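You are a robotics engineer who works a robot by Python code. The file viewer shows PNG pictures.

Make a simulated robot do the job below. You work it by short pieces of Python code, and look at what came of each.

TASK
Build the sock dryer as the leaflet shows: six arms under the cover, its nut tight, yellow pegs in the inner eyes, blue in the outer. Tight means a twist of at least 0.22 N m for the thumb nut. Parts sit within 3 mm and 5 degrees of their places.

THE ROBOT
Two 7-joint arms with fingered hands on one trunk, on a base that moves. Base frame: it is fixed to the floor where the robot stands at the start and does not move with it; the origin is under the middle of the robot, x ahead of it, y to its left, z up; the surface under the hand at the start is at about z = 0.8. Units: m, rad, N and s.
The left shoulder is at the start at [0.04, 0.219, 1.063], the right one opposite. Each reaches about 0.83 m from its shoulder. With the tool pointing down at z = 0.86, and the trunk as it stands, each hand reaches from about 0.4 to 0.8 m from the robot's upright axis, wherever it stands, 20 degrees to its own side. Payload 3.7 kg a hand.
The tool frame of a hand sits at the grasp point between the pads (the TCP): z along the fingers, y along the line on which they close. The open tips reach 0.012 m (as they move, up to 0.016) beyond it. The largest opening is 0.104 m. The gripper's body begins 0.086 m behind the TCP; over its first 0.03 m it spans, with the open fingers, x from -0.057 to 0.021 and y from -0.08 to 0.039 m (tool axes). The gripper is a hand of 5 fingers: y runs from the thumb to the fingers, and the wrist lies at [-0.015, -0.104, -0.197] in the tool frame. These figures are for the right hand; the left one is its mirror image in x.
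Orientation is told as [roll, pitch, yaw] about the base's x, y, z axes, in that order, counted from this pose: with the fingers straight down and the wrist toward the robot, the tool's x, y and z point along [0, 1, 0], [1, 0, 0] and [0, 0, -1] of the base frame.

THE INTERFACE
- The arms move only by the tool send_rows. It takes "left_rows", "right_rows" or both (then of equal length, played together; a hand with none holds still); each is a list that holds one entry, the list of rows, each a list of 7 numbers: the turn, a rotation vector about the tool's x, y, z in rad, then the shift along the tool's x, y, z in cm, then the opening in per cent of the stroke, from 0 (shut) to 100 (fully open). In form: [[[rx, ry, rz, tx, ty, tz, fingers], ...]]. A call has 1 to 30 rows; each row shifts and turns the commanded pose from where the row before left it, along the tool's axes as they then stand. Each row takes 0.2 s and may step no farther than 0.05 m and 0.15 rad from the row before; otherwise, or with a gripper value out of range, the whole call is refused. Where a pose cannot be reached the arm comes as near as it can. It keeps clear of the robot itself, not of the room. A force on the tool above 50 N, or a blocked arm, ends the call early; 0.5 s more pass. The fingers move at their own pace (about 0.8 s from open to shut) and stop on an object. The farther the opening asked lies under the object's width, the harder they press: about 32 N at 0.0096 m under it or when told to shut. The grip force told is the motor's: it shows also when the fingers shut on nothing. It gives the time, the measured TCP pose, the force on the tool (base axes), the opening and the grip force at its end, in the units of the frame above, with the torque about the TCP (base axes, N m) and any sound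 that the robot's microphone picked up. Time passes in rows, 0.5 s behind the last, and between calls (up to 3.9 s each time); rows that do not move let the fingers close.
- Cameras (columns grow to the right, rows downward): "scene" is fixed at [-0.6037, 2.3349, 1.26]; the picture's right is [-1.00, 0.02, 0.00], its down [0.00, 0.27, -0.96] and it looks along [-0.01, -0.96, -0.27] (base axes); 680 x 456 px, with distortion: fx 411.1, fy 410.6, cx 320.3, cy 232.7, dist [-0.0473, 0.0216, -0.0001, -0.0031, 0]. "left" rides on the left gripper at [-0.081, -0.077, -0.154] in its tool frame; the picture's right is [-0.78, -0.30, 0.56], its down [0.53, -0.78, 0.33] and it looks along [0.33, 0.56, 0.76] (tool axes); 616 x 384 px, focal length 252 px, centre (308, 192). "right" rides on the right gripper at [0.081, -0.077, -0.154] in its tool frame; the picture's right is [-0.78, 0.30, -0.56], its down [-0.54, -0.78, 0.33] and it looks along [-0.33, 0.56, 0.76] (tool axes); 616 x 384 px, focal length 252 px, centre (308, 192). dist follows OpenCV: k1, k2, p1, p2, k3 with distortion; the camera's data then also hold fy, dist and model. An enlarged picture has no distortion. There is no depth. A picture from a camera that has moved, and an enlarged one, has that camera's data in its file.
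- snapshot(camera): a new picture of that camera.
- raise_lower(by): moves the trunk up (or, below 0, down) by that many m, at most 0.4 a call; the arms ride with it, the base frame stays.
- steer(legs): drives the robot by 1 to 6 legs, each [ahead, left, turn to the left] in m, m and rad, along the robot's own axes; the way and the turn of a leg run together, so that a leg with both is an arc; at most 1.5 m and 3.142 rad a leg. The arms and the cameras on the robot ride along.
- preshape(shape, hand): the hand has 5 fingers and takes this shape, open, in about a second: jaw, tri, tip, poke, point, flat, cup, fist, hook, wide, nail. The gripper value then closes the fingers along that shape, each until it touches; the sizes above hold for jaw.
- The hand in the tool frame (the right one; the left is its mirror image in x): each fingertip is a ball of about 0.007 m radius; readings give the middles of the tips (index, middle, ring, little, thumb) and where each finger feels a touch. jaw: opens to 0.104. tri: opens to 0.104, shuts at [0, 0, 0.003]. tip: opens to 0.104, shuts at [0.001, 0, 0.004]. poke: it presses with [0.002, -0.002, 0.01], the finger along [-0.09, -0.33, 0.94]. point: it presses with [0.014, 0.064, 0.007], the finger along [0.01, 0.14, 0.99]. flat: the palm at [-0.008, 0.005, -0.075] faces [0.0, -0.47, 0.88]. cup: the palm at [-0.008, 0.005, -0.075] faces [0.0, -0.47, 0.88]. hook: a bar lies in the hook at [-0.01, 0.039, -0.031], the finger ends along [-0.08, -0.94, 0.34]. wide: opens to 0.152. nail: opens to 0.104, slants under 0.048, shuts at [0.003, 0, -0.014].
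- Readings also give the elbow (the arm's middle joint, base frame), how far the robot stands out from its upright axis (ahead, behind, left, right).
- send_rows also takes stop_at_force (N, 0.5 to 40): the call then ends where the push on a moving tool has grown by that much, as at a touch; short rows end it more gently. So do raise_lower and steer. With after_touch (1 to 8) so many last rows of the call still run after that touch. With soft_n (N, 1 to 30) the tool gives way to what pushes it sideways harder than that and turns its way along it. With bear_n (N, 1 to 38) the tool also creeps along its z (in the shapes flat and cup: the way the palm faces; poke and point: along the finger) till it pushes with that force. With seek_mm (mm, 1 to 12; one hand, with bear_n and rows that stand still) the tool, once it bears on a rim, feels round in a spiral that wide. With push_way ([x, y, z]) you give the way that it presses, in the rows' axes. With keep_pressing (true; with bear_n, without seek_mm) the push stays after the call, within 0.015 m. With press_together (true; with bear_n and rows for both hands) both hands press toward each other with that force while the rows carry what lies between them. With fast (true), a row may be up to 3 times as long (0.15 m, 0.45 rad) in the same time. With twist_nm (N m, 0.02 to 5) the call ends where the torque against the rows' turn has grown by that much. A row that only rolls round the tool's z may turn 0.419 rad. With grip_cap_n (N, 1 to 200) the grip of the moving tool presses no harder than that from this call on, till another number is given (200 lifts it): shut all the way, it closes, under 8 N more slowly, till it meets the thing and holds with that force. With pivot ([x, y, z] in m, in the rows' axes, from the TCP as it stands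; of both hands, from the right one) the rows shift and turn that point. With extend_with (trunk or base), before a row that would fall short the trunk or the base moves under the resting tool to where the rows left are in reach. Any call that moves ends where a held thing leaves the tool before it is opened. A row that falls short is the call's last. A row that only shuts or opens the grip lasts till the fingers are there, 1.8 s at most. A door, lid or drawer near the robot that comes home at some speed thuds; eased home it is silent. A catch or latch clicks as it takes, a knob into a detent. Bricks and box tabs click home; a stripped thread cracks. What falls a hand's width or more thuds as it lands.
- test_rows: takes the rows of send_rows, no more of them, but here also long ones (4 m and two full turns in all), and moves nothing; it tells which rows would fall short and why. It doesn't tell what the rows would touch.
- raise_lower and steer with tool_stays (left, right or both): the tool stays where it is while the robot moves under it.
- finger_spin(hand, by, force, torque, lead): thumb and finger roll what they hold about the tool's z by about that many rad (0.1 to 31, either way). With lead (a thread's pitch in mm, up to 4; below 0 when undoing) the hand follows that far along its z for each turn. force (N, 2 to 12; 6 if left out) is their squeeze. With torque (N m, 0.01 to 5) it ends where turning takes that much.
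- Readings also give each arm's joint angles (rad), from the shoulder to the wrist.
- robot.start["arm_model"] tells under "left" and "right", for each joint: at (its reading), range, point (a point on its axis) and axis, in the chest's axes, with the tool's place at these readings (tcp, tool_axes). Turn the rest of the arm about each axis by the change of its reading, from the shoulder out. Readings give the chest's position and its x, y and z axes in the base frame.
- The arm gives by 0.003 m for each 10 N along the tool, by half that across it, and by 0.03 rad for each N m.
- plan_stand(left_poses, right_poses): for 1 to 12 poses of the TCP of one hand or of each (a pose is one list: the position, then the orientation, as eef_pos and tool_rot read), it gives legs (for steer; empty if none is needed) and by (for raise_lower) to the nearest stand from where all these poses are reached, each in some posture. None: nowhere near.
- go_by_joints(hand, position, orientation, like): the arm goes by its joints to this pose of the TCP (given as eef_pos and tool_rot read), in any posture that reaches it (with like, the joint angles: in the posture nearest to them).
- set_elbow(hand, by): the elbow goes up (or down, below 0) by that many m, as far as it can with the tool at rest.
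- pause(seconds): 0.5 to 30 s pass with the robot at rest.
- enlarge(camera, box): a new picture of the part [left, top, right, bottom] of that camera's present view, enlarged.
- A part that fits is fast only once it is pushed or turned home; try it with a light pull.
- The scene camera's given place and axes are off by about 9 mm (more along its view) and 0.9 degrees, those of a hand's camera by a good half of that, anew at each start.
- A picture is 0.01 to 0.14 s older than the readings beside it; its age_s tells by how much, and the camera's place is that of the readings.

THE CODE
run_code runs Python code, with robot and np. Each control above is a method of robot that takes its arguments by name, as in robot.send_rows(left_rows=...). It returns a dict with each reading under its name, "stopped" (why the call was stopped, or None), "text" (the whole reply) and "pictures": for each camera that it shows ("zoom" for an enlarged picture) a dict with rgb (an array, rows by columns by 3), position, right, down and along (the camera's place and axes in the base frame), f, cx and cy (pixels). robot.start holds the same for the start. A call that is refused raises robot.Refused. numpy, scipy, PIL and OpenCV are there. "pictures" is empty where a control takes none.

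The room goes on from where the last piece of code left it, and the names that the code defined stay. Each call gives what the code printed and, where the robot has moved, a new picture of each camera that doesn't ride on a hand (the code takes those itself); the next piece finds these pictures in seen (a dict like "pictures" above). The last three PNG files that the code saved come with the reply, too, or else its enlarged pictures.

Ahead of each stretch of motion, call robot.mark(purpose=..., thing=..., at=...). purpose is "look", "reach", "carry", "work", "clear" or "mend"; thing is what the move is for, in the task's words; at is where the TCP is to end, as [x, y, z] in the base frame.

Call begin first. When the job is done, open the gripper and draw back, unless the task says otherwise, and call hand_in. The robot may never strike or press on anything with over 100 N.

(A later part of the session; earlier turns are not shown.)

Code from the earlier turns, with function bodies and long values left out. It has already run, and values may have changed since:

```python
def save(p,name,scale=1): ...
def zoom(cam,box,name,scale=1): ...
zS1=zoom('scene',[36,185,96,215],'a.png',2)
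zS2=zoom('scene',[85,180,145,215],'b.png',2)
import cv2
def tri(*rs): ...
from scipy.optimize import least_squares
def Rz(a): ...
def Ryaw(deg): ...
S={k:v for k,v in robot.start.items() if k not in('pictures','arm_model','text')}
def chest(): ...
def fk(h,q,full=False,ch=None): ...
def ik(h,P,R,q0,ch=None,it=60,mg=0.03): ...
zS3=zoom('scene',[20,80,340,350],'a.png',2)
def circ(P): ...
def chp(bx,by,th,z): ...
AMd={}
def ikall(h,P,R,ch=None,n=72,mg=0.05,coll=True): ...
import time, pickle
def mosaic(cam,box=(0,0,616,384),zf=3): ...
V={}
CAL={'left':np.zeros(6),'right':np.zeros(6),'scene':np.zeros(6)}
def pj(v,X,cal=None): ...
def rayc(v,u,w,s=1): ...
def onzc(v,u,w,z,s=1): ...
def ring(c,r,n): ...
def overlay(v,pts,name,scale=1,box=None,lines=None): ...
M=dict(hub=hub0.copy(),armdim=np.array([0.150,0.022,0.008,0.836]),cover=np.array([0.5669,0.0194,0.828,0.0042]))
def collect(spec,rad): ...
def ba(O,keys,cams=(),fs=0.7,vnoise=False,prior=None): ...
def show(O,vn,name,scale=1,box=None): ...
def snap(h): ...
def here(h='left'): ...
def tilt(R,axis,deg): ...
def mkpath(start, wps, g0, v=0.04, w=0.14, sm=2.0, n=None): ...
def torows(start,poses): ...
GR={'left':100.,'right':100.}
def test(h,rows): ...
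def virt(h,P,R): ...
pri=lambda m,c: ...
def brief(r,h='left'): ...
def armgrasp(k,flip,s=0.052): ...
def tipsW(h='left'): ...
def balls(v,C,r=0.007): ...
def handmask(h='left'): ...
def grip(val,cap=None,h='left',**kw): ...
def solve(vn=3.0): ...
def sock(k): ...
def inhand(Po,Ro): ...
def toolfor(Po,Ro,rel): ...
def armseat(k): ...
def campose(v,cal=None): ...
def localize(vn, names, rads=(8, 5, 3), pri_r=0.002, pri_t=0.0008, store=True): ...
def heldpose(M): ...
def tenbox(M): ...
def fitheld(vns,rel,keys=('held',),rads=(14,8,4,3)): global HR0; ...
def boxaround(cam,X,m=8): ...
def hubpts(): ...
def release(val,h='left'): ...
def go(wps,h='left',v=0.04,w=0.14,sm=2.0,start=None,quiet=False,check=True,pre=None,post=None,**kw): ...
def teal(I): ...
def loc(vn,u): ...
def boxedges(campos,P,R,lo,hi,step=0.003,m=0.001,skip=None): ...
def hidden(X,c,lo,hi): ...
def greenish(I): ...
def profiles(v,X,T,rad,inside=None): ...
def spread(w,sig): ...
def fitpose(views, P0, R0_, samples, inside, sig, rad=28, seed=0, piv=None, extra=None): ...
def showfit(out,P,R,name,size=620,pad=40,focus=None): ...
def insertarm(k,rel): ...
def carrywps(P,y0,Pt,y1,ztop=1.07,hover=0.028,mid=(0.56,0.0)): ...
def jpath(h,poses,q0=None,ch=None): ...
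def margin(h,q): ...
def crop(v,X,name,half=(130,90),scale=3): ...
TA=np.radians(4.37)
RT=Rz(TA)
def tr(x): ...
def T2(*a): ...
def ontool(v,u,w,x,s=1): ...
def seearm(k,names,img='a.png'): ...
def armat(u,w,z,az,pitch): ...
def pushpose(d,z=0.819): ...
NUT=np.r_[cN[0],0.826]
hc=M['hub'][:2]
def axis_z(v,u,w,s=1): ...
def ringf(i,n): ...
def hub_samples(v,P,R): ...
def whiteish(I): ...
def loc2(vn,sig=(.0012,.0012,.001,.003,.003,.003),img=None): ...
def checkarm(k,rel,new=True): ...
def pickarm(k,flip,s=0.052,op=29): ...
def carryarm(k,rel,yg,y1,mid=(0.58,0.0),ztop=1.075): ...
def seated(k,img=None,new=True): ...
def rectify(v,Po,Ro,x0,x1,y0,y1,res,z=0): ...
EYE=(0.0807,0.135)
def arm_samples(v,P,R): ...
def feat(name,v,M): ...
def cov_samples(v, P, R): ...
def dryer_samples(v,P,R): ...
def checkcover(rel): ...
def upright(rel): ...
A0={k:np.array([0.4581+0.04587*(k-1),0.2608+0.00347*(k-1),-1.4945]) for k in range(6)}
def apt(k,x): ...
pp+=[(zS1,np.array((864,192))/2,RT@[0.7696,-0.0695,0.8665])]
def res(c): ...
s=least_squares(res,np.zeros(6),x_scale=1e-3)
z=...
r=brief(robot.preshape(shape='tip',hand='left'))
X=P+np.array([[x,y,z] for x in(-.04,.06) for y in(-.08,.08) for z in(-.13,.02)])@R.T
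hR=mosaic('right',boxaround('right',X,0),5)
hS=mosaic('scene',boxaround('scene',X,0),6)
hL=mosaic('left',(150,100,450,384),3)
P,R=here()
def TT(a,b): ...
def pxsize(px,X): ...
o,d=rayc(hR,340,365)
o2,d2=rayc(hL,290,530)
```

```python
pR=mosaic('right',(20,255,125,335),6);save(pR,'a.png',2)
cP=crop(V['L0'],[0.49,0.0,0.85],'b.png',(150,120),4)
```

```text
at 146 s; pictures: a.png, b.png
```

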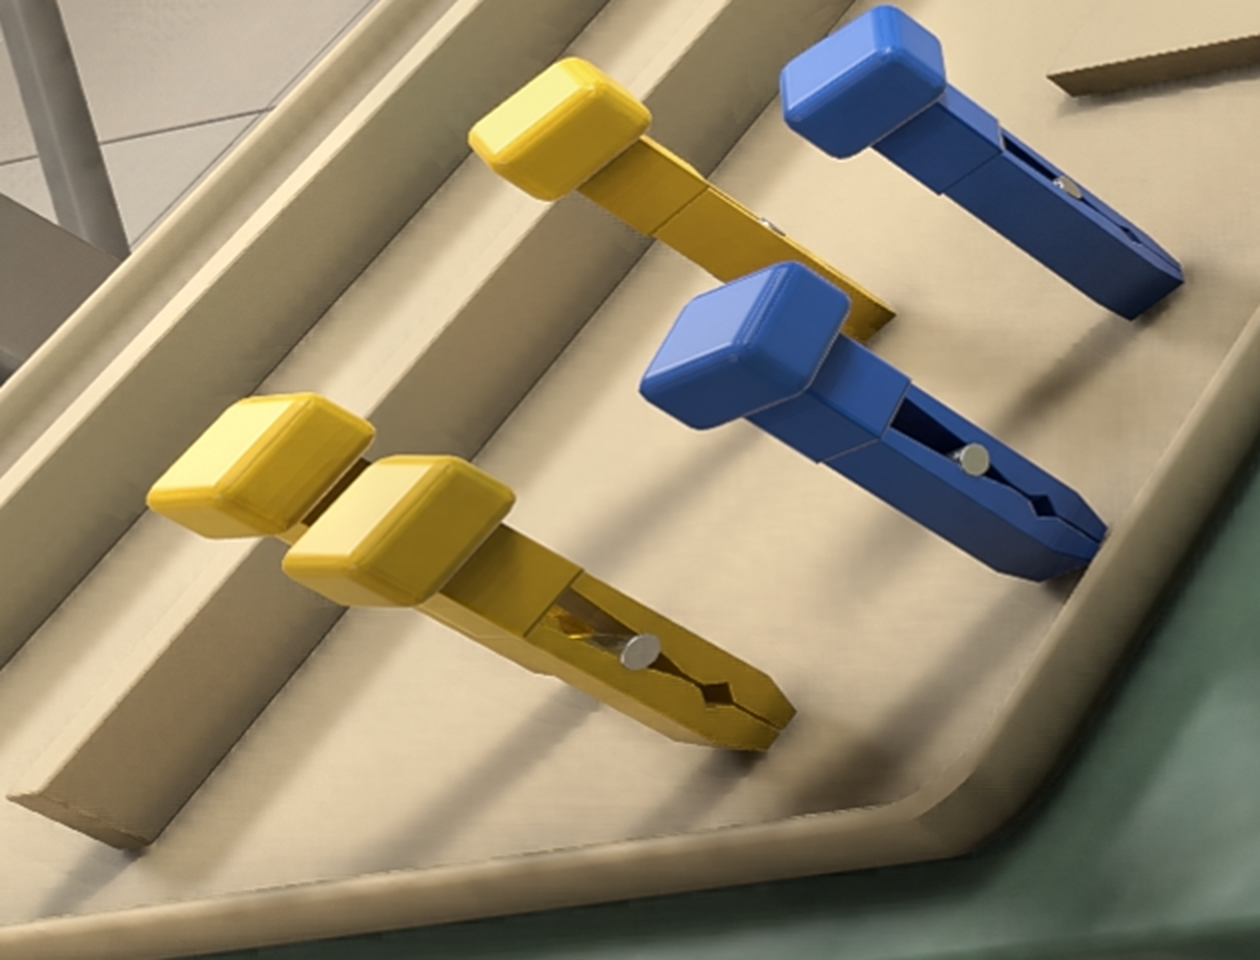

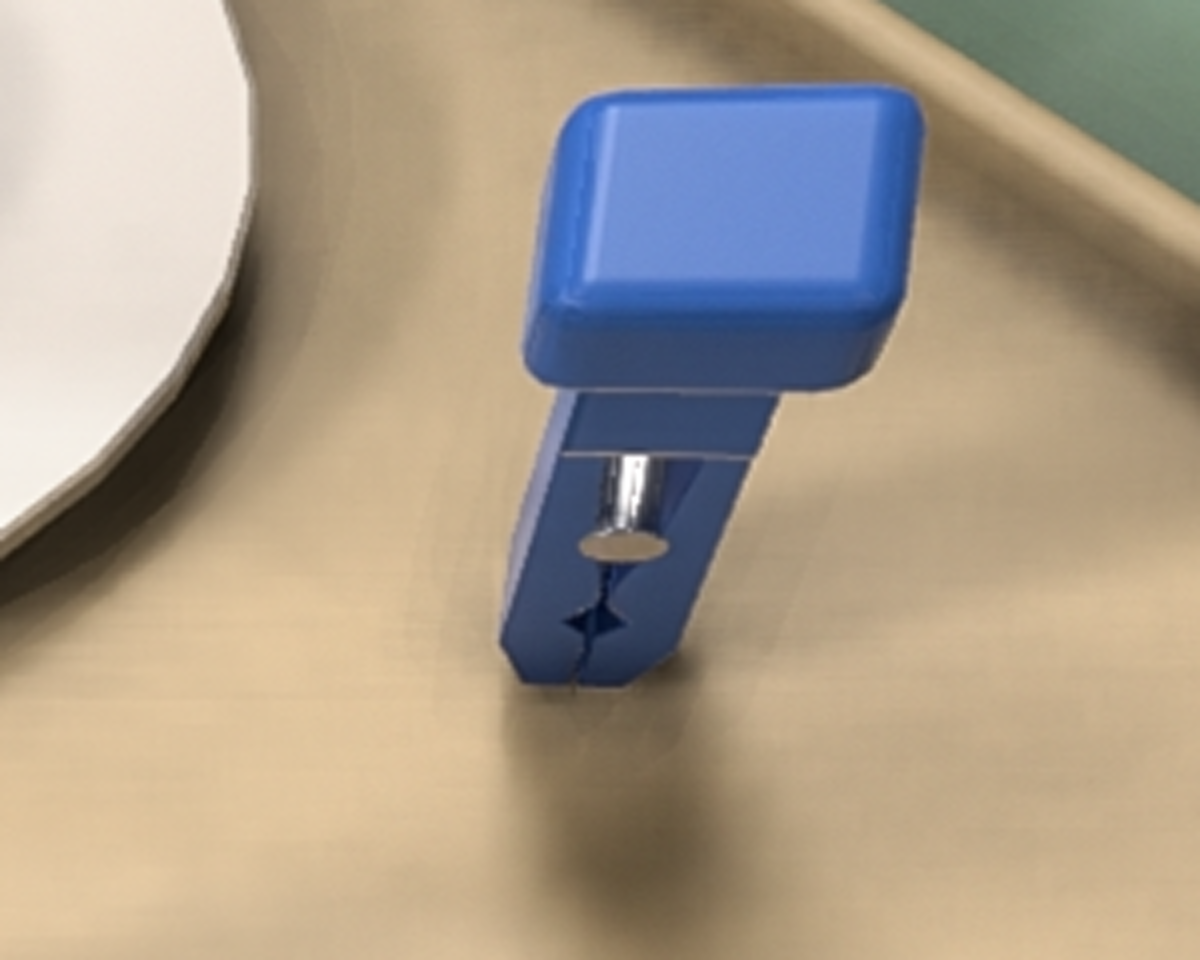

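```python
M['pd']=np.array([0.0095,0.012,0.0025,0.0058,0.028,0.0053,0.0058,0.065,0.0035,0.074]) # head half, head h, round, neck half, neck end, leg half y, leg half x, taper start, foot half x, length
_sp=np.array([[np.cos(a)*np.cos(b),np.sin(a)*np.cos(b),np.sin(b)] for a in np.linspace(0,np.pi/2,4) for b in np.linspace(0,np.pi/2,4)[:3]]+[[0,0,1]])
_sg=np.array([[a,b,c] for a in(1,-1) for b in(1,-1) for c in(1,-1)])
def pegparts(d):
    a,h,r,n,zn,ly,lx,zt,fx,L=d
    head=((np.array([a-r,a-r,h/2-r])+_sp*r)[None]*_sg[:,None]).reshape(-1,3)-[0,0,h/2]
    q=lambda x,y,z:[[x,y,-z],[-x,y,-z],[-x,-y,-z],[x,-y,-z]]
    return [head,np.array(q(n,n,h)+q(n,n,zn)),np.array(q(ly,ly,zn)+q(lx,ly,zt)+q(fx,ly,L))]
def pegsil(v,P,R,d,step=7):
    parts=pegparts(d);H=[];off=np.cumsum([0]+[len(p) for p in parts]);U=[pj(v,P+p@R.T).astype(np.float32) for p in parts]
    for u in U:H.append(cv2.convexHull(u,returnPoints=False,clockwise=True)[:,0])
    out=[]
    for i,(u,h) in enumerate(zip(U,H)):
        for a,b in zip(h,np.roll(h,-1)):
            L=np.linalg.norm(u[a]-u[b]);L3=np.linalg.norm(parts[i][a]-parts[i][b])
            if L<4 or L3<0.002:continue
            n=max(1,int(L/step))
            for t in (np.arange(n)+0.5)/n:
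                x=u[a]*(1-t)+u[b]*t
                if any(cv2.pointPolygonTest(U[j][H[j]],(float(x[0]),float(x[1])),True)>-0.7 for j in range(3) if j!=i):continue
                out.append((off[i]+a,off[i]+b,t))
    o=np.array(out);return o[:,0].astype(int),o[:,1].astype(int),o[:,2:]
def pegXT(idx,d):
    Vx=np.concatenate(pegparts(d));a,b,t=idx;T=Vx[b]-Vx[a];return Vx[a]*(1-t)+Vx[b]*t,T/np.linalg.norm(T,axis=1)[:,None]
def peg_samples(v,P,R):return pegXT(pegsil(v,P,R,M['pd']),M['pd'])
def yel(I):return (I[...,2]<0.5*I[...,1])&(I[...,0]>I[...,1])&(I[...,1]>0.66*I[...,0])
def blu(I):return (I[...,2]>1.3*I[...,1])&(I[...,2]>1.6*I[...,0])
V['pR']=pR
init=dict(Y1=(0.487,0.063),Y2=(0.426,0.056),Y3=(0.413,0.010),B1=(0.492,-0.007),B2=(0.441,-0.031),BA=(0.643,0.062),BB=(0.671,0.024),Y4=(0.679,-0.014),BS=(0.7115,0.157),YF=(0.726,0.263))
views=dict(Y1=['L0','L1','pR','Lk'],Y2=['L0','L1','pR','L3'],Y3=['L0','L1','pR','L3'],B1=['L0','L1','pR','R1'],B2=['L1','pR','L3','R1'],BA=['L0','R0','R2','L2b'],BB=['L0','R0','R2','R1'],Y4=['L0','R0','R2','R1'],BS=['L0','Lr','R2','L2b'],YF=['L0','Lr','R2'])
def pegscore(vs,P,R,col):
    s=0
    for v in vs:
        Xl,Tl=peg_samples(v,P,R);u,n,ss,w,sub=profiles(v,P+Xl@R.T,Tl@R.T,6,col);s+=(w*np.exp(-0.5*(ss/2.0)**2)).max(1).mean()
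    return s/len(vs)
import io,contextlib
def quiet(f,*a,**k):
    with contextlib.redirect_stdout(io.StringIO()):return f(*a,**k)
PG={}
for nm,xy in init.items():
    col=yel if nm[0]=='Y' else blu;vs=[V[k] for k in views[nm]];best=None
    for y0 in range(0,180,30):
        P,R,out=quiet(fitpose,vs,np.r_[xy,0.8775],Rz(np.radians(y0)),peg_samples,col,[.003,.003,.001,.001,.001,.15],rad=22)
        sc=pegscore(vs,P,R,col)
        if best is None or sc>best[0]:best=(sc,P,R)
    sc,P,R=best;PG[nm]=(P,R);M[nm]=np.r_[P[:2],np.arctan2(R[1,0],R[0,0])];print(nm,round(sc,2),P,round(np.degrees(M[nm][2]),1))
```

```text
Y1 0.48 [0.4918 0.0628 0.8774] 68.1
Y2 0.43 [0.4297 0.0552 0.8762] -0.6
Y3 0.47 [0.4159 0.0093 0.8787] -6.4
B1 0.47 [ 0.4944 -0.0068  0.8771] 55.9
B2 0.52 [ 0.4441 -0.0336  0.8773] 110.2
BA 0.62 [0.6425 0.0617 0.8768] 30.0
BB 0.56 [0.673  0.0237 0.8771] 48.1
Y4 0.72 [ 0.6813 -0.0156  0.8772] 123.1
BS 0.46 [0.711  0.1578 0.8803] -5.2
YF 0.39 [0.7237 0.2654 0.8772] 95.9
at 146 s; pictures: none, as the robot has not moved
```

```python
M['pz']=np.array([0.8775])
feat3=feat
def feat(name,v,M):
    if name in init:
        pose=lambda M:(np.r_[M[name][:2],M['pz'][0]],Rz(M[name][2]))
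        idx=pegsil(v,*pose(M),M['pd'],10)
        def fn(M):
            P,R=pose(M);X,T=pegXT(idx,M['pd']);return P+X@R.T,T@R.T
        col=yel if name[0]=='Y' else blu
        return fn,(lambda I:col(I)*1.0)
    return feat3(name,v,M)
use=['Y1','Y2','Y3','B1','B2','BA','BB','Y4'];spec={}
for nm in use:
    for vn in views[nm]:spec.setdefault(vn,[]).append(nm)
pd0=M['pd'].copy();t=time.time()
for rad in(7,4):
    O=collect(spec,rad);R_,_=ba(O,use+['pd','pz'],fs=1.0,vnoise=4.0,prior=lambda m,c:(m['pd']-pd0)/0.002)
print(time.time()-t,M['pd'],M['pz'],[float(np.median(np.abs(r)).round(2)) for r in R_]);print({k:np.r_[M[k][:2],np.degrees(M[k][2])].round(4) for k in use})
show(O,'pR','a.png',1.8);u=pj(V['L0'],[0.56,0.02,0.85])[0];show(O,'L0','b.png',1.3,(480,150,1344,960))
```

```text
11.895717144012451 [0.0094 0.0138 0.0028 0.0054 0.0261 0.005  0.0054 0.0662 0.003  0.0737] [0.8771] [0.33, 0.33, 0.42, 0.22, 0.24, 0.13, 0.26, 0.29, 0.23, 0.23, 0.16, 0.21, 0.29, 3.34, 0.26, 0.28, 0.25, 0.17, 0.27, 0.2, 0.23, 0.16, 0.19, 0.33, 0.36, 0.24, 0.41, 0.16, 0.35, 0.34, 0.16, 0.28]
{'Y1': array([ 0.4925,  0.0618, 64.2458]), 'Y2': array([ 0.4301,  0.0566, -0.1233]), 'Y3': array([ 0.4168,  0.0086, -2.8622]), 'B1': array([ 0.4949, -0.008 , 49.4002]), 'B2': array([  0.4443,  -0.0345, 109.9411]), 'BA': array([ 0.6426,  0.0621, 26.6166]), 'BB': array([ 0.6736,  0.0237, 46.6366]), 'Y4': array([  0.6815,  -0.0154, 122.2493])}
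at 146 s; pictures: a.png, b.png
```

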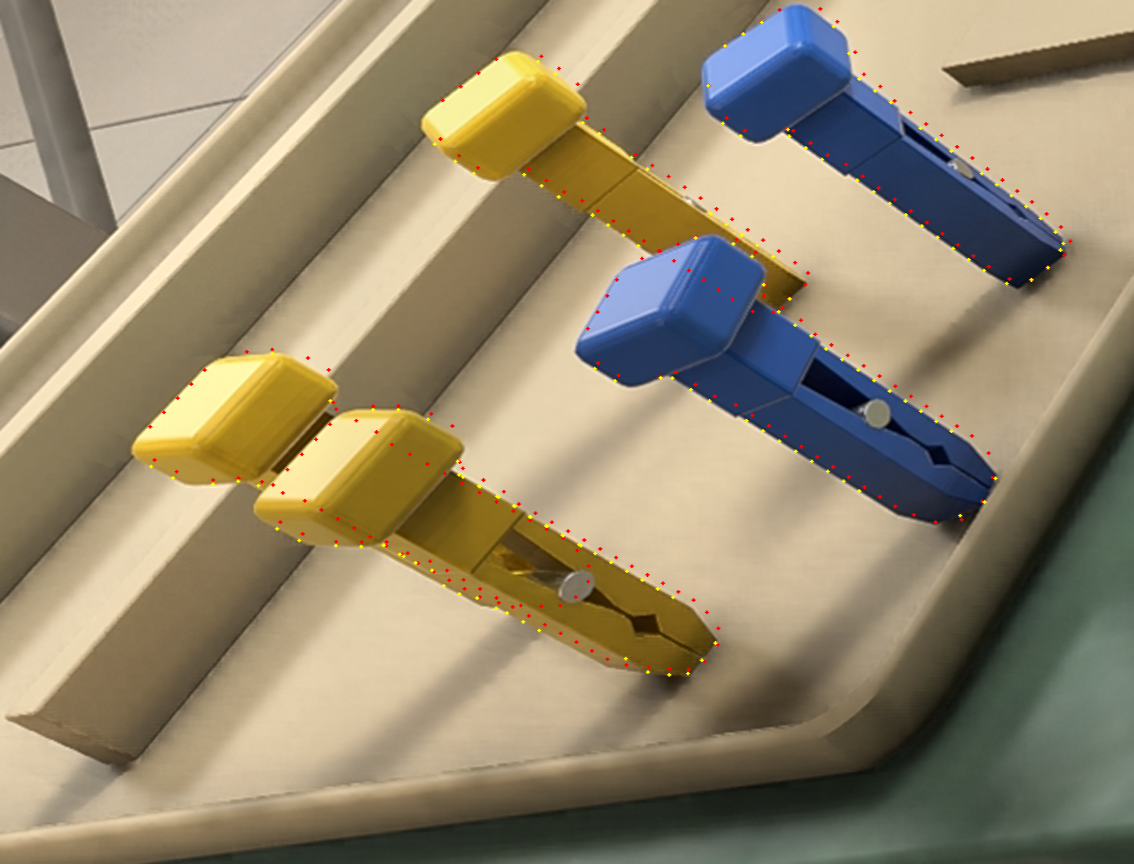

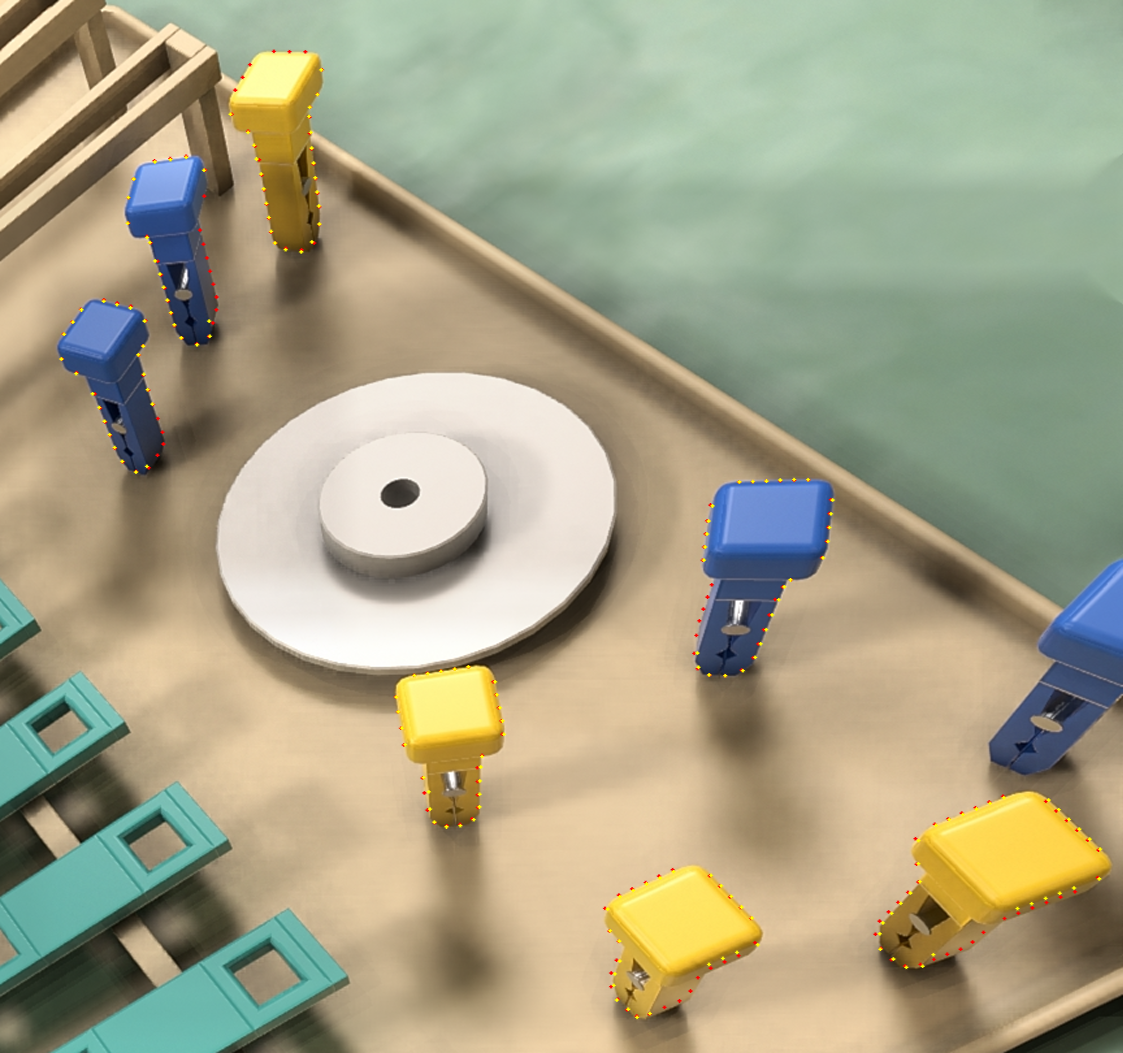

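```python
M['B2'][2]=np.radians(19.9);M['BS']=np.array([0.711,0.1578,TA]);M['YF']=np.array([0.7237,0.2654,np.radians(95.9)])
def nutR(a=10,b=6,yaw=-85.6):
    R=Ryaw(yaw);R=tilt(R,R[:,0],b if (tilt(R,R[:,0],b)@[0,1,0])[2]<0 else -b);return tilt(R,RT[:,1],a)
Rn=nutR();print(Rn,tr(RT@[0.805,0.032,0.82]+Rn@AMd['left']['w']))
Pn=RT@[0.805,0.032,0.82];Py=RT@[0.81,0.10,0.817]
def eye(k,i):
    ph=M['hub'][3]+k*np.pi/3;r_=0.023+EYE[i];return np.r_[M['hub'][:2]+r_*np.array([np.cos(ph),np.sin(ph)]),1.0026],ph
def best(h,P,R,ch):
    Q,E,Mg=ikall(h,P,R,ch,n=48,mg=0.0);ok=(Q[:,5]<0)if h=='left' else np.ones(len(Q),bool)
    return Mg[ok].max().round(2) if ok.any() else None
def ymap2(P,ch,ys=range(-240,61,15)):
    s=''
    for y in ys:
        m=best('left',P,Ryaw(y),ch);s+='.' if m is None else str(min(9,int(m*10)))
    return s[:4]+' '+s[4:10]+' '+s[10:16]+' '+s[16:]
for b in[(0.09,-0.05,-40,1.12),(0.09,-0.03,-47,1.16),(0.09,0.0,-50,1.2)]:
    ch=chp(*b);print(b,'nut',best('left',Pn,Rn,ch),round(np.linalg.norm(Pn+Rn@AMd['left']['w']-ch[0]-ch[1]@[0.038,0.219,0]),3),'lying',best('left',Py,Ryaw(-85.6),ch),'right',best('right',*here('right'),ch),'   yaw -240.. | -180.. | -90.. | 0..60')
    for nm,P in[('hub',np.r_[hc,1.04])]+[('o%d'%k,eye(k,1)[0]+[0,0,0.05]) for k in(-2,-1,0,2,3)]+[(n,np.r_[M[n][:2],0.875]) for n in('Y1','Y2','Y3','B2','Y4','YF')]:print('  %4s'%nm,ymap2(P,ch))
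```

```text
[[ 0.9819  0.0582 -0.1802]
 [ 0.0756 -0.993   0.0911]
 [-0.1736 -0.103  -0.9794]] [0.8557 0.1153 1.0214]
(0.09, -0.05, -40, 1.12) nut 0.5 0.599 lying 0.67 right 0.83    yaw -240.. | -180.. | -90.. | 0..60
   hub .... 124578 877665 43321
   o-2 .... ..4677 777654 321..
   o-1 .... ...... 666655 3....
    o0 .... .....3 788876 543..
    o2 1112 344654 321111 23321
    o3 1113 456765 433344 54332
    Y1 2334 443322 10.... .....
    Y2 0112 21110. ...... .....
    Y3 1222 2110.. ...... .....
    B2 3333 332110 ...... ....0
    Y4 1232 234567 876544 34332
    YF 6542 100124 566667 76666
(0.09, -0.03, -47, 1.16) nut 0.6 0.592 lying 0.72 right 0.8    yaw -240.. | -180.. | -90.. | 0..60
   hub ..01 235678 766565 43321
   o-2 .... .35788 988765 4321.
   o-1 .... .....5 888876 53...
    o0 .... .....6 899876 5432.
    o2 2223 345543 210000 12321
    o3 2223 457654 322234 44321
    Y1 2333 433321 10.... .....
    Y2 0111 11110. ...... .....
    Y3 1122 1110.. ...... .....
    B2 3333 332100 ...... ....0
    Y4 2333 345678 865443 34332
    YF 7643 211234 555666 66666
(0.09, 0.0, -50, 1.2) nut 0.57 0.594 lying 0.76 right 0.71    yaw -240.. | -180.. | -90.. | 0..60
   hub ..01 245788 766665 43322
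   o-2 .... .36788 988765 4320.
   o-1 .... .....4 788876 5....
    o0 .... .....7 899876 5443.
    o2 2233 456543 210000 12210
    o3 2234 567654 332334 43321
    Y1 3344 443322 10.... ....0
    Y2 1222 221100 ...... .....
    Y3 2222 22110. ...... ....0
    B2 4444 433210 ...... ..011
    Y4 2343 445679 875544 44433
    YF 7654 322334 455565 66666
at 149 s; pictures: none, as the robot has not moved
```

```python
def leg(x,y,th_deg):
    cp,cR=chest();h0=np.arctan2(cR[1,0],cR[0,0]);th=np.radians(th_deg)-h0;d=(Rz(h0).T@np.r_[x-cp[0],y-cp[1],0])[:2]
    Vm=np.array([[np.sin(th),-(1-np.cos(th))],[1-np.cos(th),np.sin(th)]])/th if abs(th)>1e-4 else np.eye(2)
    return [float(a) for a in np.r_[np.linalg.solve(Vm,d),th]]
lg=leg(0.095,0.01,-52);print(lg,S['chest axes'])
```

```text
[-0.09601355078437404, 0.13184796912263355, -0.3833767019660569] [[0.8657, -0.5005, -0.0018], [0.5005, 0.8657, 0.0002], [0.0015, -0.001, 1.0]]
at 149 s; pictures: none, as the robot has not moved
```

```python
r=robot.steer(legs=[lg],tool_stays='right');brief(r);brief(r,'right');print(r['chest position'],r['robot x, y, heading'],r['right_joint angles'],r['left_joint angles'])
Ph=Pn+[0,0,0.075]
s=here();wp=[((0.68,-0.08,1.05),Ryaw(-95),70),(Ph+[-0.02,0,0.06],nutR(3,3),44),(Ph,nutR(5,6),42),(Pn,Rn,42)]
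ps=mkpath(s,wp,100);print(len(ps),test('left',torows(s,ps)));q,c=jpath('left',ps);print(c,q[-1] if q is not None else None)
```

```text
t 152.6 stopped None | left [0.6003, -0.201, 1.0755] [ -0.4   0.2 -92.1] F [-0.1, 0.0, 0.3] T [-0.01, 0.0, -0.02] w 0.0959 gf 0.1
    cut short: leg 1
t 152.6 stopped None | right [0.356, -0.5263, 1.0231] [ 56.7  -9.3 -15.4] F [0.0, 0.1, -0.2] T [0.0, 0.0, 0.02] w 0.1037 gf 0.1
    cut short: leg 1
[0.0773, -0.109, 1.2171] [0.0752, -0.1057, -0.627] [0.387, 0.738, -0.157, 1.721, -1.374, 1.147, -3.007] [1.236, 1.04, -0.935, 1.796, 1.663, -1.323, -0.283]
15 left hand would fall short: row 13, 14, 15 (row 13: the arm is stretched; short by 0.038 m and 0.035 rad; no clear posture reaches the last pose from here; it does with the base 0.071 m ahead and 0.071 to the left; it does with the tool turned by [0.384, -0.349, -0.105] rad about the base axes; with extend_with the robot looks for a place from which the rows are in reach)
left fingertips at the last pose, as now bent (base frame): [[0.804, 0.036, 0.811], [0.818, 0.092, 0.865], [0.835, 0.096, 0.87], [0.847, 0.097, 0.876], [0.798, 0.151, 0.825]]
11 None
at 153 s; pictures: scene
```

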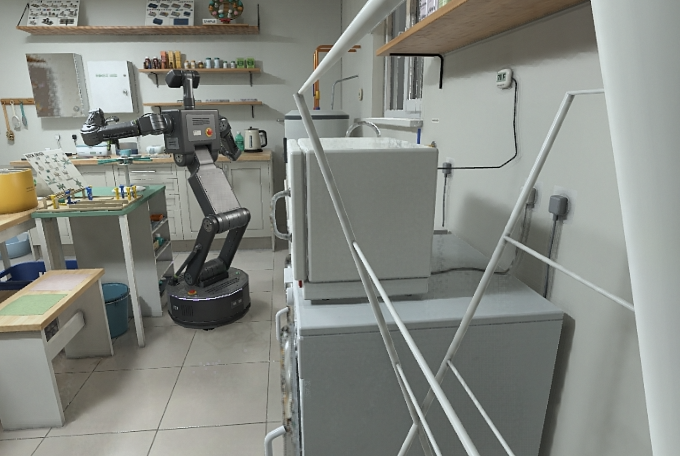

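```python
lg=leg(0.095,0.01,-52);print(lg)
r=robot.steer(legs=[lg]);brief(r);brief(r,'right');print(r['chest position'],r['robot x, y, heading'])
s=here();ps=mkpath(s,wp,100);print(len(ps),test('left',torows(s,ps)));q,c=jpath('left',ps);print(c,q[-1] if q is not None else None)
save(snap('right'),'a.png',1.5)
```

```text
[-0.07004874242934218, 0.09830303654445989, -0.2815907623740729]
t 157.1 stopped None | left [0.5733, -0.2214, 1.0748] [  -0.6    0.2 -108.2] F [0.1, -0.1, -0.4] T [-0.03, 0.0, -0.02] w 0.0959 gf 0.1
t 157.1 stopped None | right [0.2461, -0.4683, 1.0233] [ 56.7  -9.4 -31.6] F [0.0, -0.5, -0.4] T [0.0, 0.0, 0.03] w 0.1037 gf 0.2
[0.0952, 0.0125, 1.2164] [0.091, 0.0111, -0.909]
16 every row is in reach
left fingertips at the last pose, as now bent (base frame): [[0.803, 0.037, 0.811], [0.817, 0.094, 0.865], [0.834, 0.097, 0.87], [0.846, 0.098, 0.875], [0.796, 0.152, 0.825]]
2.1939327706077436 [ 0.5134  1.1556 -0.5421  0.6615  1.922  -1.3193 -1.3597]
at 158 s; pictures: scene, a.png
```

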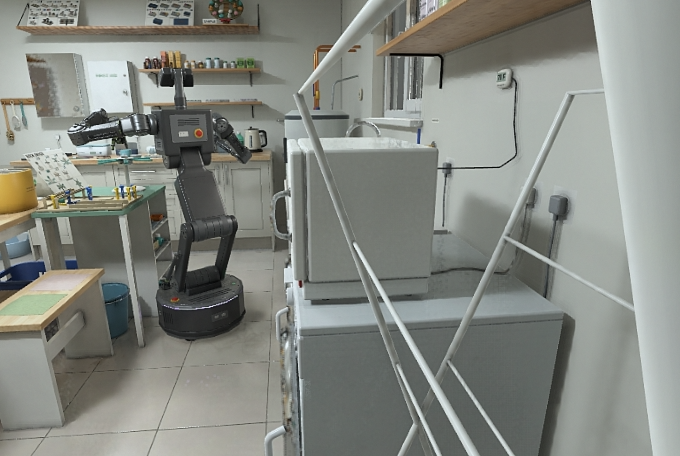

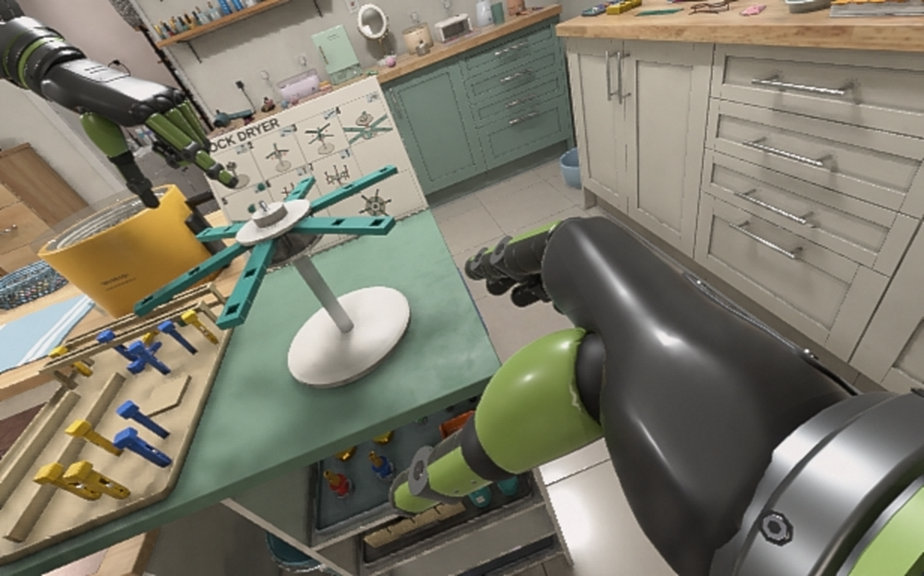

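```python
V['Rs']=mosaic('right',(90,100,290,270),5);loc2('Rs',(.003,.003,.001,.002,.002,.003))
V['Ls']=mosaic('left',(280,80,560,330),3);loc2('Ls',(.003,.003,.001,.002,.002,.003))
robot.mark(purpose='reach',thing='thumb nut',at=Pn.round(3).tolist())
Ph=Pn+RT@[0.006,0,0.075]
r=go([((0.68,-0.08,1.05),Ryaw(-95),70),(Ph+[-0.015,0,0.06],nutR(5,3),46),(Ph,nutR(10,6),42,0.03)])
print(r['left_fingertips'],r['chest position'])
V['Ln']=mosaic('left',(250,130,520,384),4);v=V['Ln']
nc=NUT;ln=lambda u,z:pj(v,[RT@[u,w,z] for w in np.arange(-0.06,0.2,0.005)])
overlay(v,[np.r_[pj(v,ring(nc,0.012,30)[0]),pj(v,ring(nc-[0,0,0.004],0.016,30)[0])],ln(0.7925,0.8665),ln(0.818,0.814)],'a.png',1)
z=zoom('scene',[0,120,75,215],'b.png',1.6)
```

```text
fit d mm [-0.6  0.2 -0.1] deg [ 0.  0. -0.] [(105, 111, 0.26)]
   fit d mm [-0.7  2.6 -0.3] deg [-0.  -0.1  0.1] [(60, 67, 0.27)]
t 168.3 stopped None | left [0.8079, 0.0924, 0.8954] [-10.    5.6 -86.4] F [0.2, -0.4, 0.2] T [0.0, -0.01, 0.02] w 0.0437 gf 0.1
   rows 15 err mm [ 0.3 -0.6 -0.6] deg [-0.4  -0.03  0.23] q [ 0.8   1.37 -1.02  0.85  2.2  -1.28 -1.27]
[[0.0, 0.0285, 0.0048], [0.0087, -0.0044, -0.0472], [0.0252, -0.0072, -0.0553], [0.0368, -0.0079, -0.0628], [-0.0006, -0.0305, 0.0027]] [0.0961, 0.0131, 1.2173]
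at 168 s; pictures: scene, a.png, b.png
```

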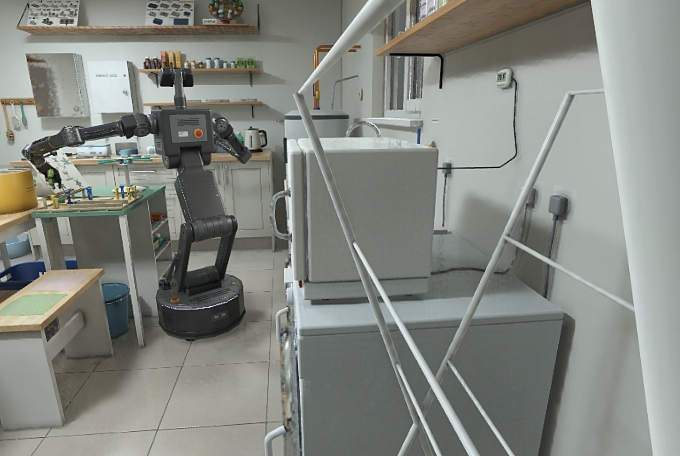

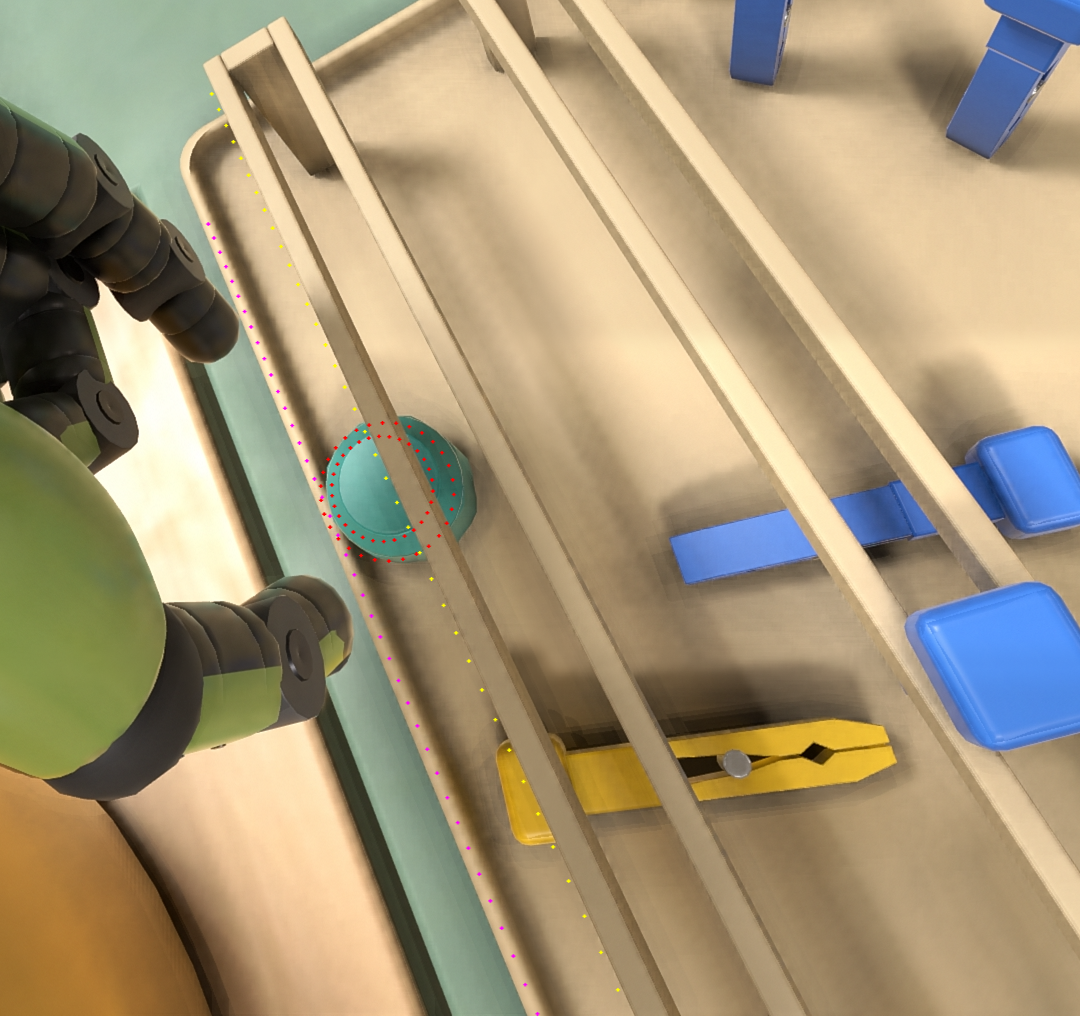

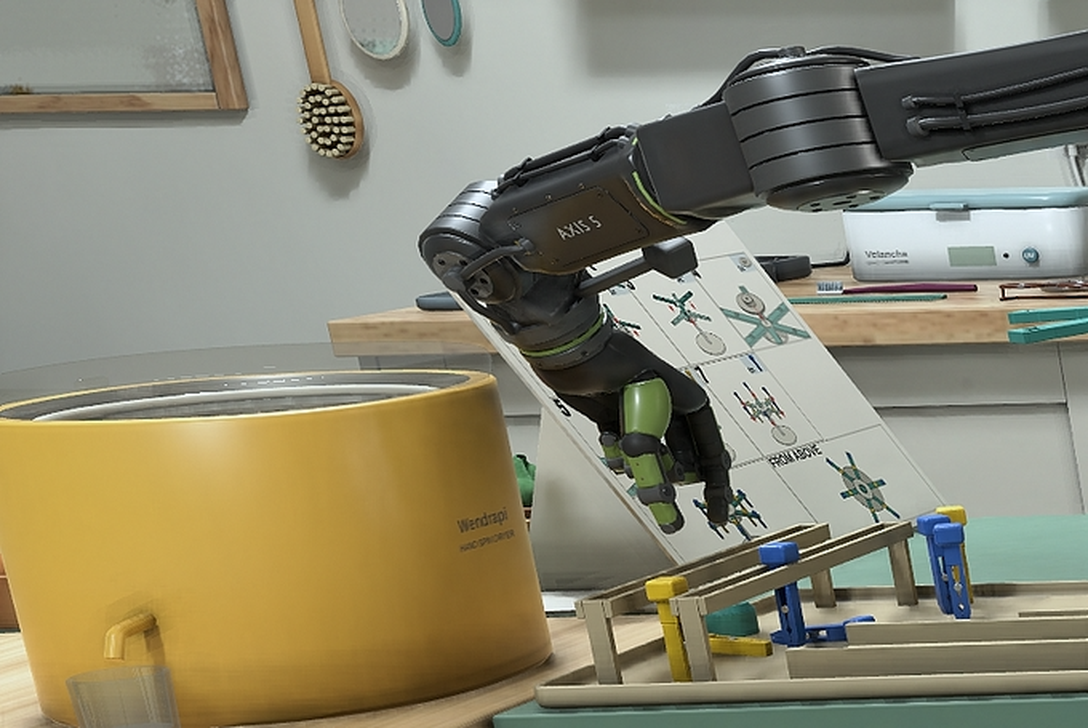

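```python
cN=circ([onzc(v,*u,0.826) for u in[(339,485),(345,510),(362,528),(385,535),(405,532),(345,457),(360,437)]]);print('nut',tr(np.r_[cN[0],0]),cN[1])
cN2=circ([onzc(v,*u,0.822) for u in[(327,485),(333,520),(352,548),(385,561),(410,561),(335,450),(360,424)]]);print('nut',tr(np.r_[cN2[0],0]),cN2[1])
print('rack rear',[tr(onzc(v,*u,0.8665)) for u in[(204,66),(362,415),(425,551),(637,1015)]],'rim in',[tr(onzc(v,*u,0.814)) for u in[(205,195),(540,1000)]],'out',[tr(onzc(v,*u,0.814)) for u in[(185,190),(525,1015)]])
def lyingR(az,pinup):
    # az: from head to foot; the peg leans so that its foot touches the floor
    z=-np.array([np.cos(az),np.sin(az),-0.065]);z/=np.linalg.norm(z);s=np.cross([0,0,1],z);s/=np.linalg.norm(s);up=np.cross(z,s)
    return np.c_[s,up,z] if pinup else np.c_[-up,s,z]
a=onzc(v,505,795,0.815);b=onzc(v,890,745,0.811);print(a,b,np.linalg.norm(a-b))
az=np.arctan2(*(b-a)[1::-1]);YLp=fitpose([v,V['La'],V['R0']],np.r_[a[:2],0.8133],lyingR(az,True),peg_samples,yel,[.003,.0005,.003,.01,.05,.01],rad=24);showfit(YLp[2][:1],*YLp[:2],'a.png',700)
print('yellow head centre',tr(YLp[0]+YLp[1]@[0,0,-0.007]),'foot',tr(YLp[0]+YLp[1]@[0,0,-0.0737]),np.degrees(np.arctan2(-YLp[1][1,2],-YLp[1][0,2])))
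def wristgap(q):
    p,r,pts,ax=fk('left',q,True);a=ax[5];e1=np.cross(a,[0,0,1]);e1/=np.linalg.norm(e1);e2=np.cross(a,e1);t=np.linspace(0,6.28,30)[:,None]
    X=np.concatenate([pts[5]+s*a+0.031*(e1*np.cos(t)+e2*np.sin(t)) for s in(-.042,0,.042)]);d=np.linalg.norm(X[:,:2]-[1.025,0.218],axis=1)-0.148
    return np.hypot(np.clip(d,0,None),np.clip(X[:,2]-1.016,0,None)).min().round(4),d.min().round(4),X
g,d,X=wristgap(S['left_joint angles']);z['cam']='scene'
q,e=ik('left',Pn,Rn,S['left_joint angles']);print(wristgap(q)[:2])
overlay(z,[pj(z,X),pj(z,np.r_[ring([1.025,0.218,0.993],0.148,60)[0],ring([1.025,0.218,1.015],0.148,60)[0]])],'b.png',2,(0,80,420,300))
```

```text
nut [0.7991 0.0313 0.    ] 0.012158189627223521
nut [0.7987 0.0322 0.    ] 0.017170427870019798
rack rear [array([ 0.7914, -0.0684,  0.8665]), array([0.7917, 0.0267, 0.8665]), array([0.7915, 0.0551, 0.8665]), array([0.7914, 0.1286, 0.8665])] rim in [array([ 0.8155, -0.0692,  0.814 ]), array([0.8164, 0.1331, 0.814 ])] out [array([ 0.8205, -0.0741,  0.814 ]), array([0.8204, 0.1345, 0.814 ])]
[0.7961 0.1597 0.815 ] [0.7225 0.1708 0.811 ] 0.07452998866719561
   fit d mm [ 0.2  0.6 -0.4] deg [-0.3  0.4  0.7] [(85, 117, 0.26), (42, 160, 0.47), (0, 64, None)]
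yellow head centre [0.7988 0.1004 0.8134] foot [0.7338 0.1149 0.8087] 171.79381593059094
(np.float64(0.0019), np.float64(0.0019))
at 168 s; pictures: a.png, b.png
```

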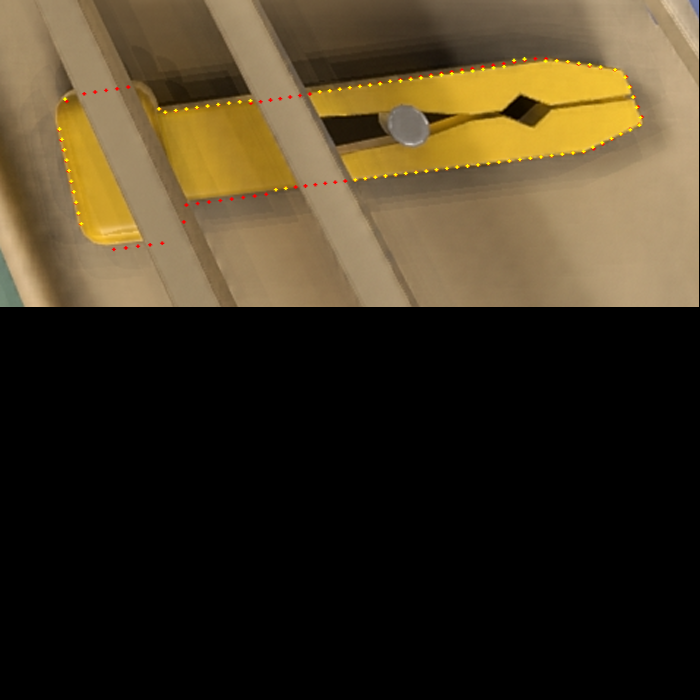

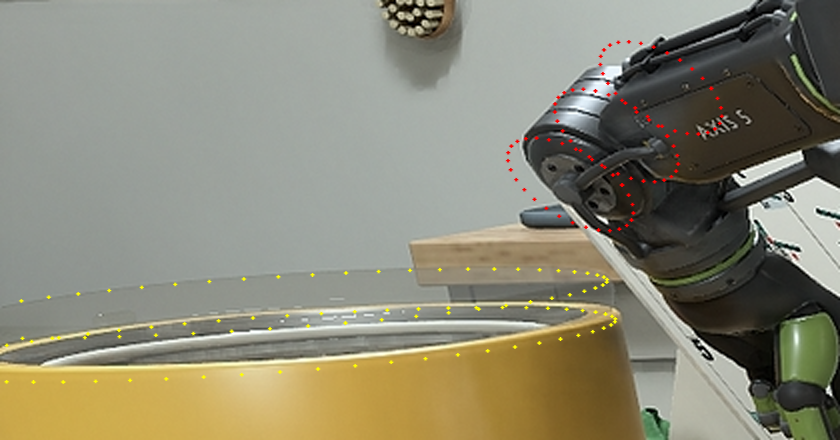

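```python
Pn=RT@[0.8042,0.0312,0.820]
r=go([(Pn+RT@[0.002,0,0.055],Rn,41,0.012),(Pn+RT@[0.0003,0,0.02],Rn,41),(Pn,Rn,41)],v=0.006,sm=1,stop_at_force=3)
print(tr(here()[0]))
V['Ln']=mosaic('left',(250,150,450,340),5);v=V['Ln'];overlay(v,[],'a.png',1,None,balls(v,tipsW()[[0,4]]))
z=zoom('scene',[15,140,75,212],'b.png',1.6)
```

```text
t 171.8 stopped None | left [0.7974, 0.0896, 0.8238] [ -9.9   6.1 -86.8] F [-0.7, 0.5, -0.6] T [0.03, -0.01, 0.04] w 0.0437 gf 0.1
    the left wrist leant on something, up to 18 N
   rows 12 err mm [-1.3 -2.1  3.7] deg [ 0.13 -0.13 -0.21] q [ 0.71  1.24 -1.07  0.69  2.27 -1.21 -1.41]
[0.8027 0.0292 0.8237]
at 172 s; pictures: scene, a.png, b.png
```

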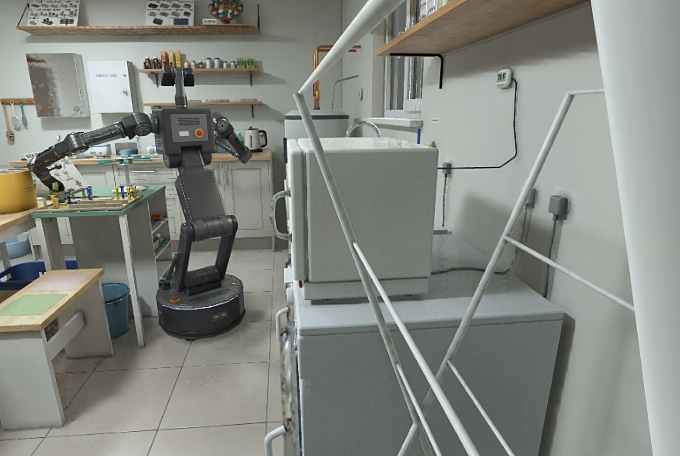

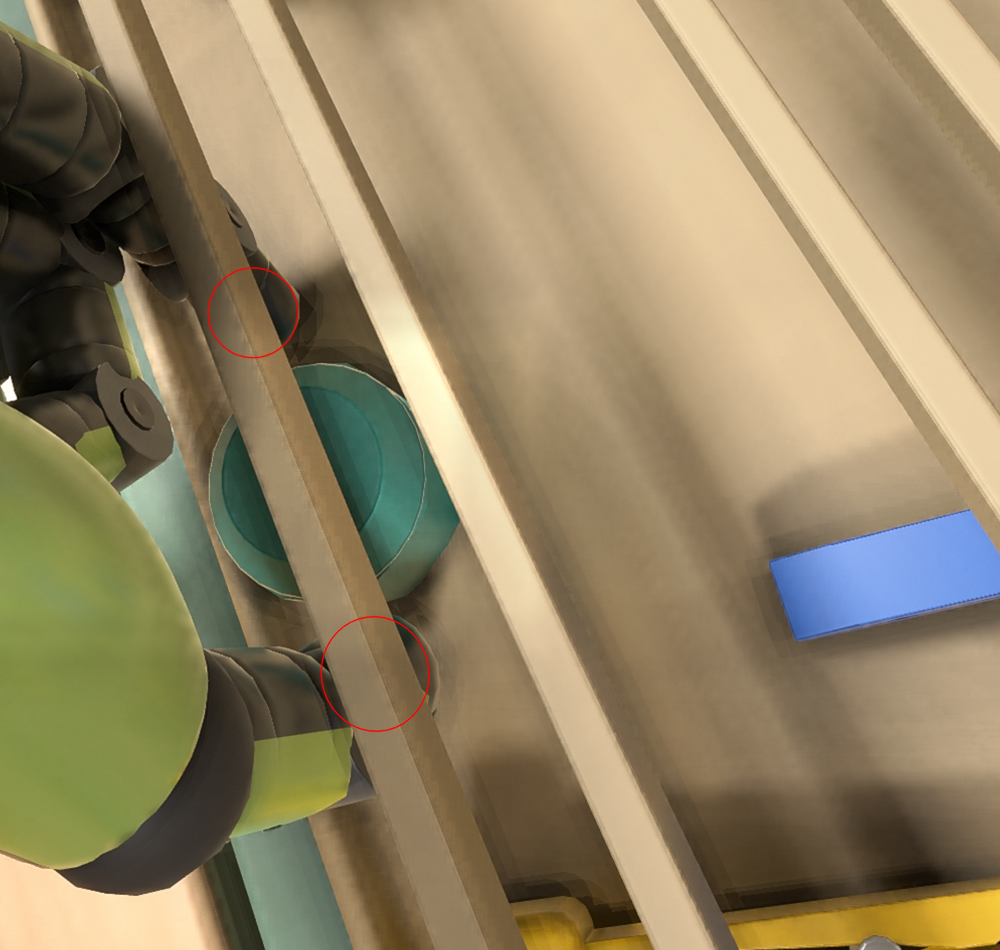

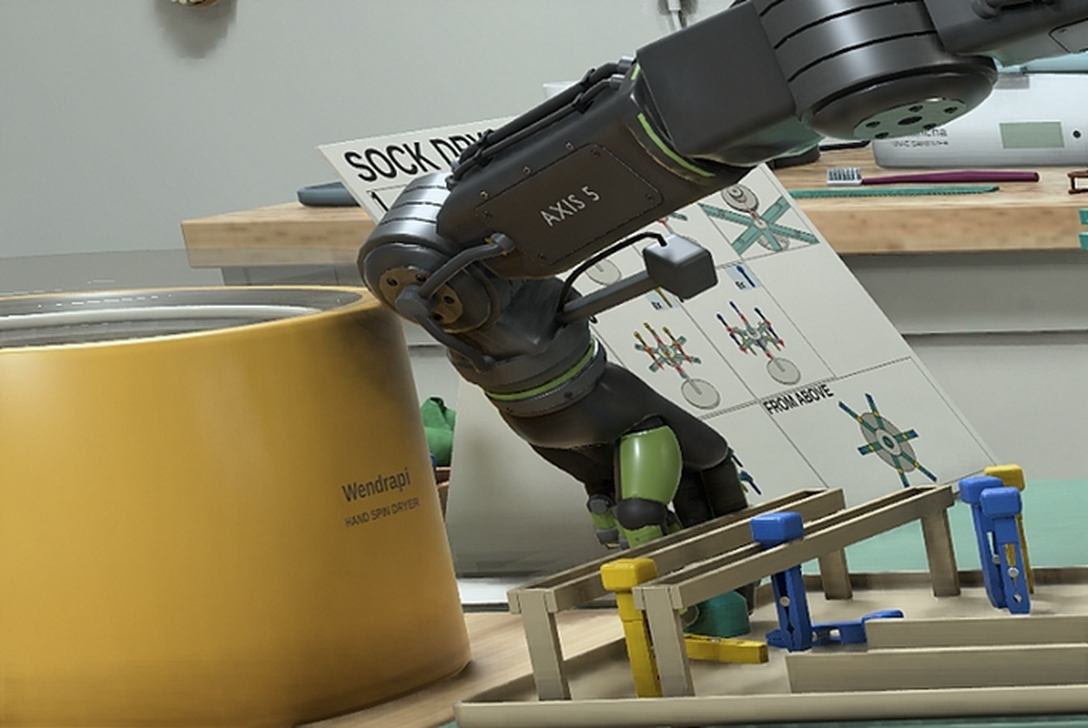

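```python
Rn2=nutR(7.5,6,-86.5)
robot.mark(purpose='mend',thing='thumb nut (free the wrist from the spin dryer)',at=Pn.round(3).tolist())
r=go([(Pn+RT@[0.0006,0,0],Rn2,41)],v=0.006,sm=1,start=(Pn,Rn),stop_at_force=4)
print(tr(here()[0]))
r=brief(robot.pause(seconds=0.5))
V['Ln']=mosaic('left',(250,150,450,340),5);v=V['Ln'];overlay(v,[],'a.png',1,None,balls(v,tipsW()[[0,4]]));print([tr(x) for x in tipsW()[[0,4]]])
```

```text
t 172.7 stopped None | left [0.7996, 0.0919, 0.8208] [ -7.6   6.1 -87.3] F [0.5, 0.3, 0.2] T [0.0, 0.01, 0.02] w 0.0437 gf 0.1
    the left wrist leant on something, up to 12 N
   rows 2 err mm [-1.  1.  1.] deg [ 0.19  0.21 -0.12] q [ 0.67  1.28 -1.06  0.78  2.28 -1.14 -1.42]
[0.8038 0.0322 0.821 ]
t 173.2 stopped None | left [0.8004, 0.0914, 0.8204] [ -7.6   6.  -87.3] F [0.5, -0.5, -0.7] T [0.01, 0.0, 0.02] w 0.0437 gf 0.0
[array([0.8024, 0.002 , 0.8131]), array([0.8036, 0.0592, 0.8207])]
at 173 s; pictures: scene, a.png
```

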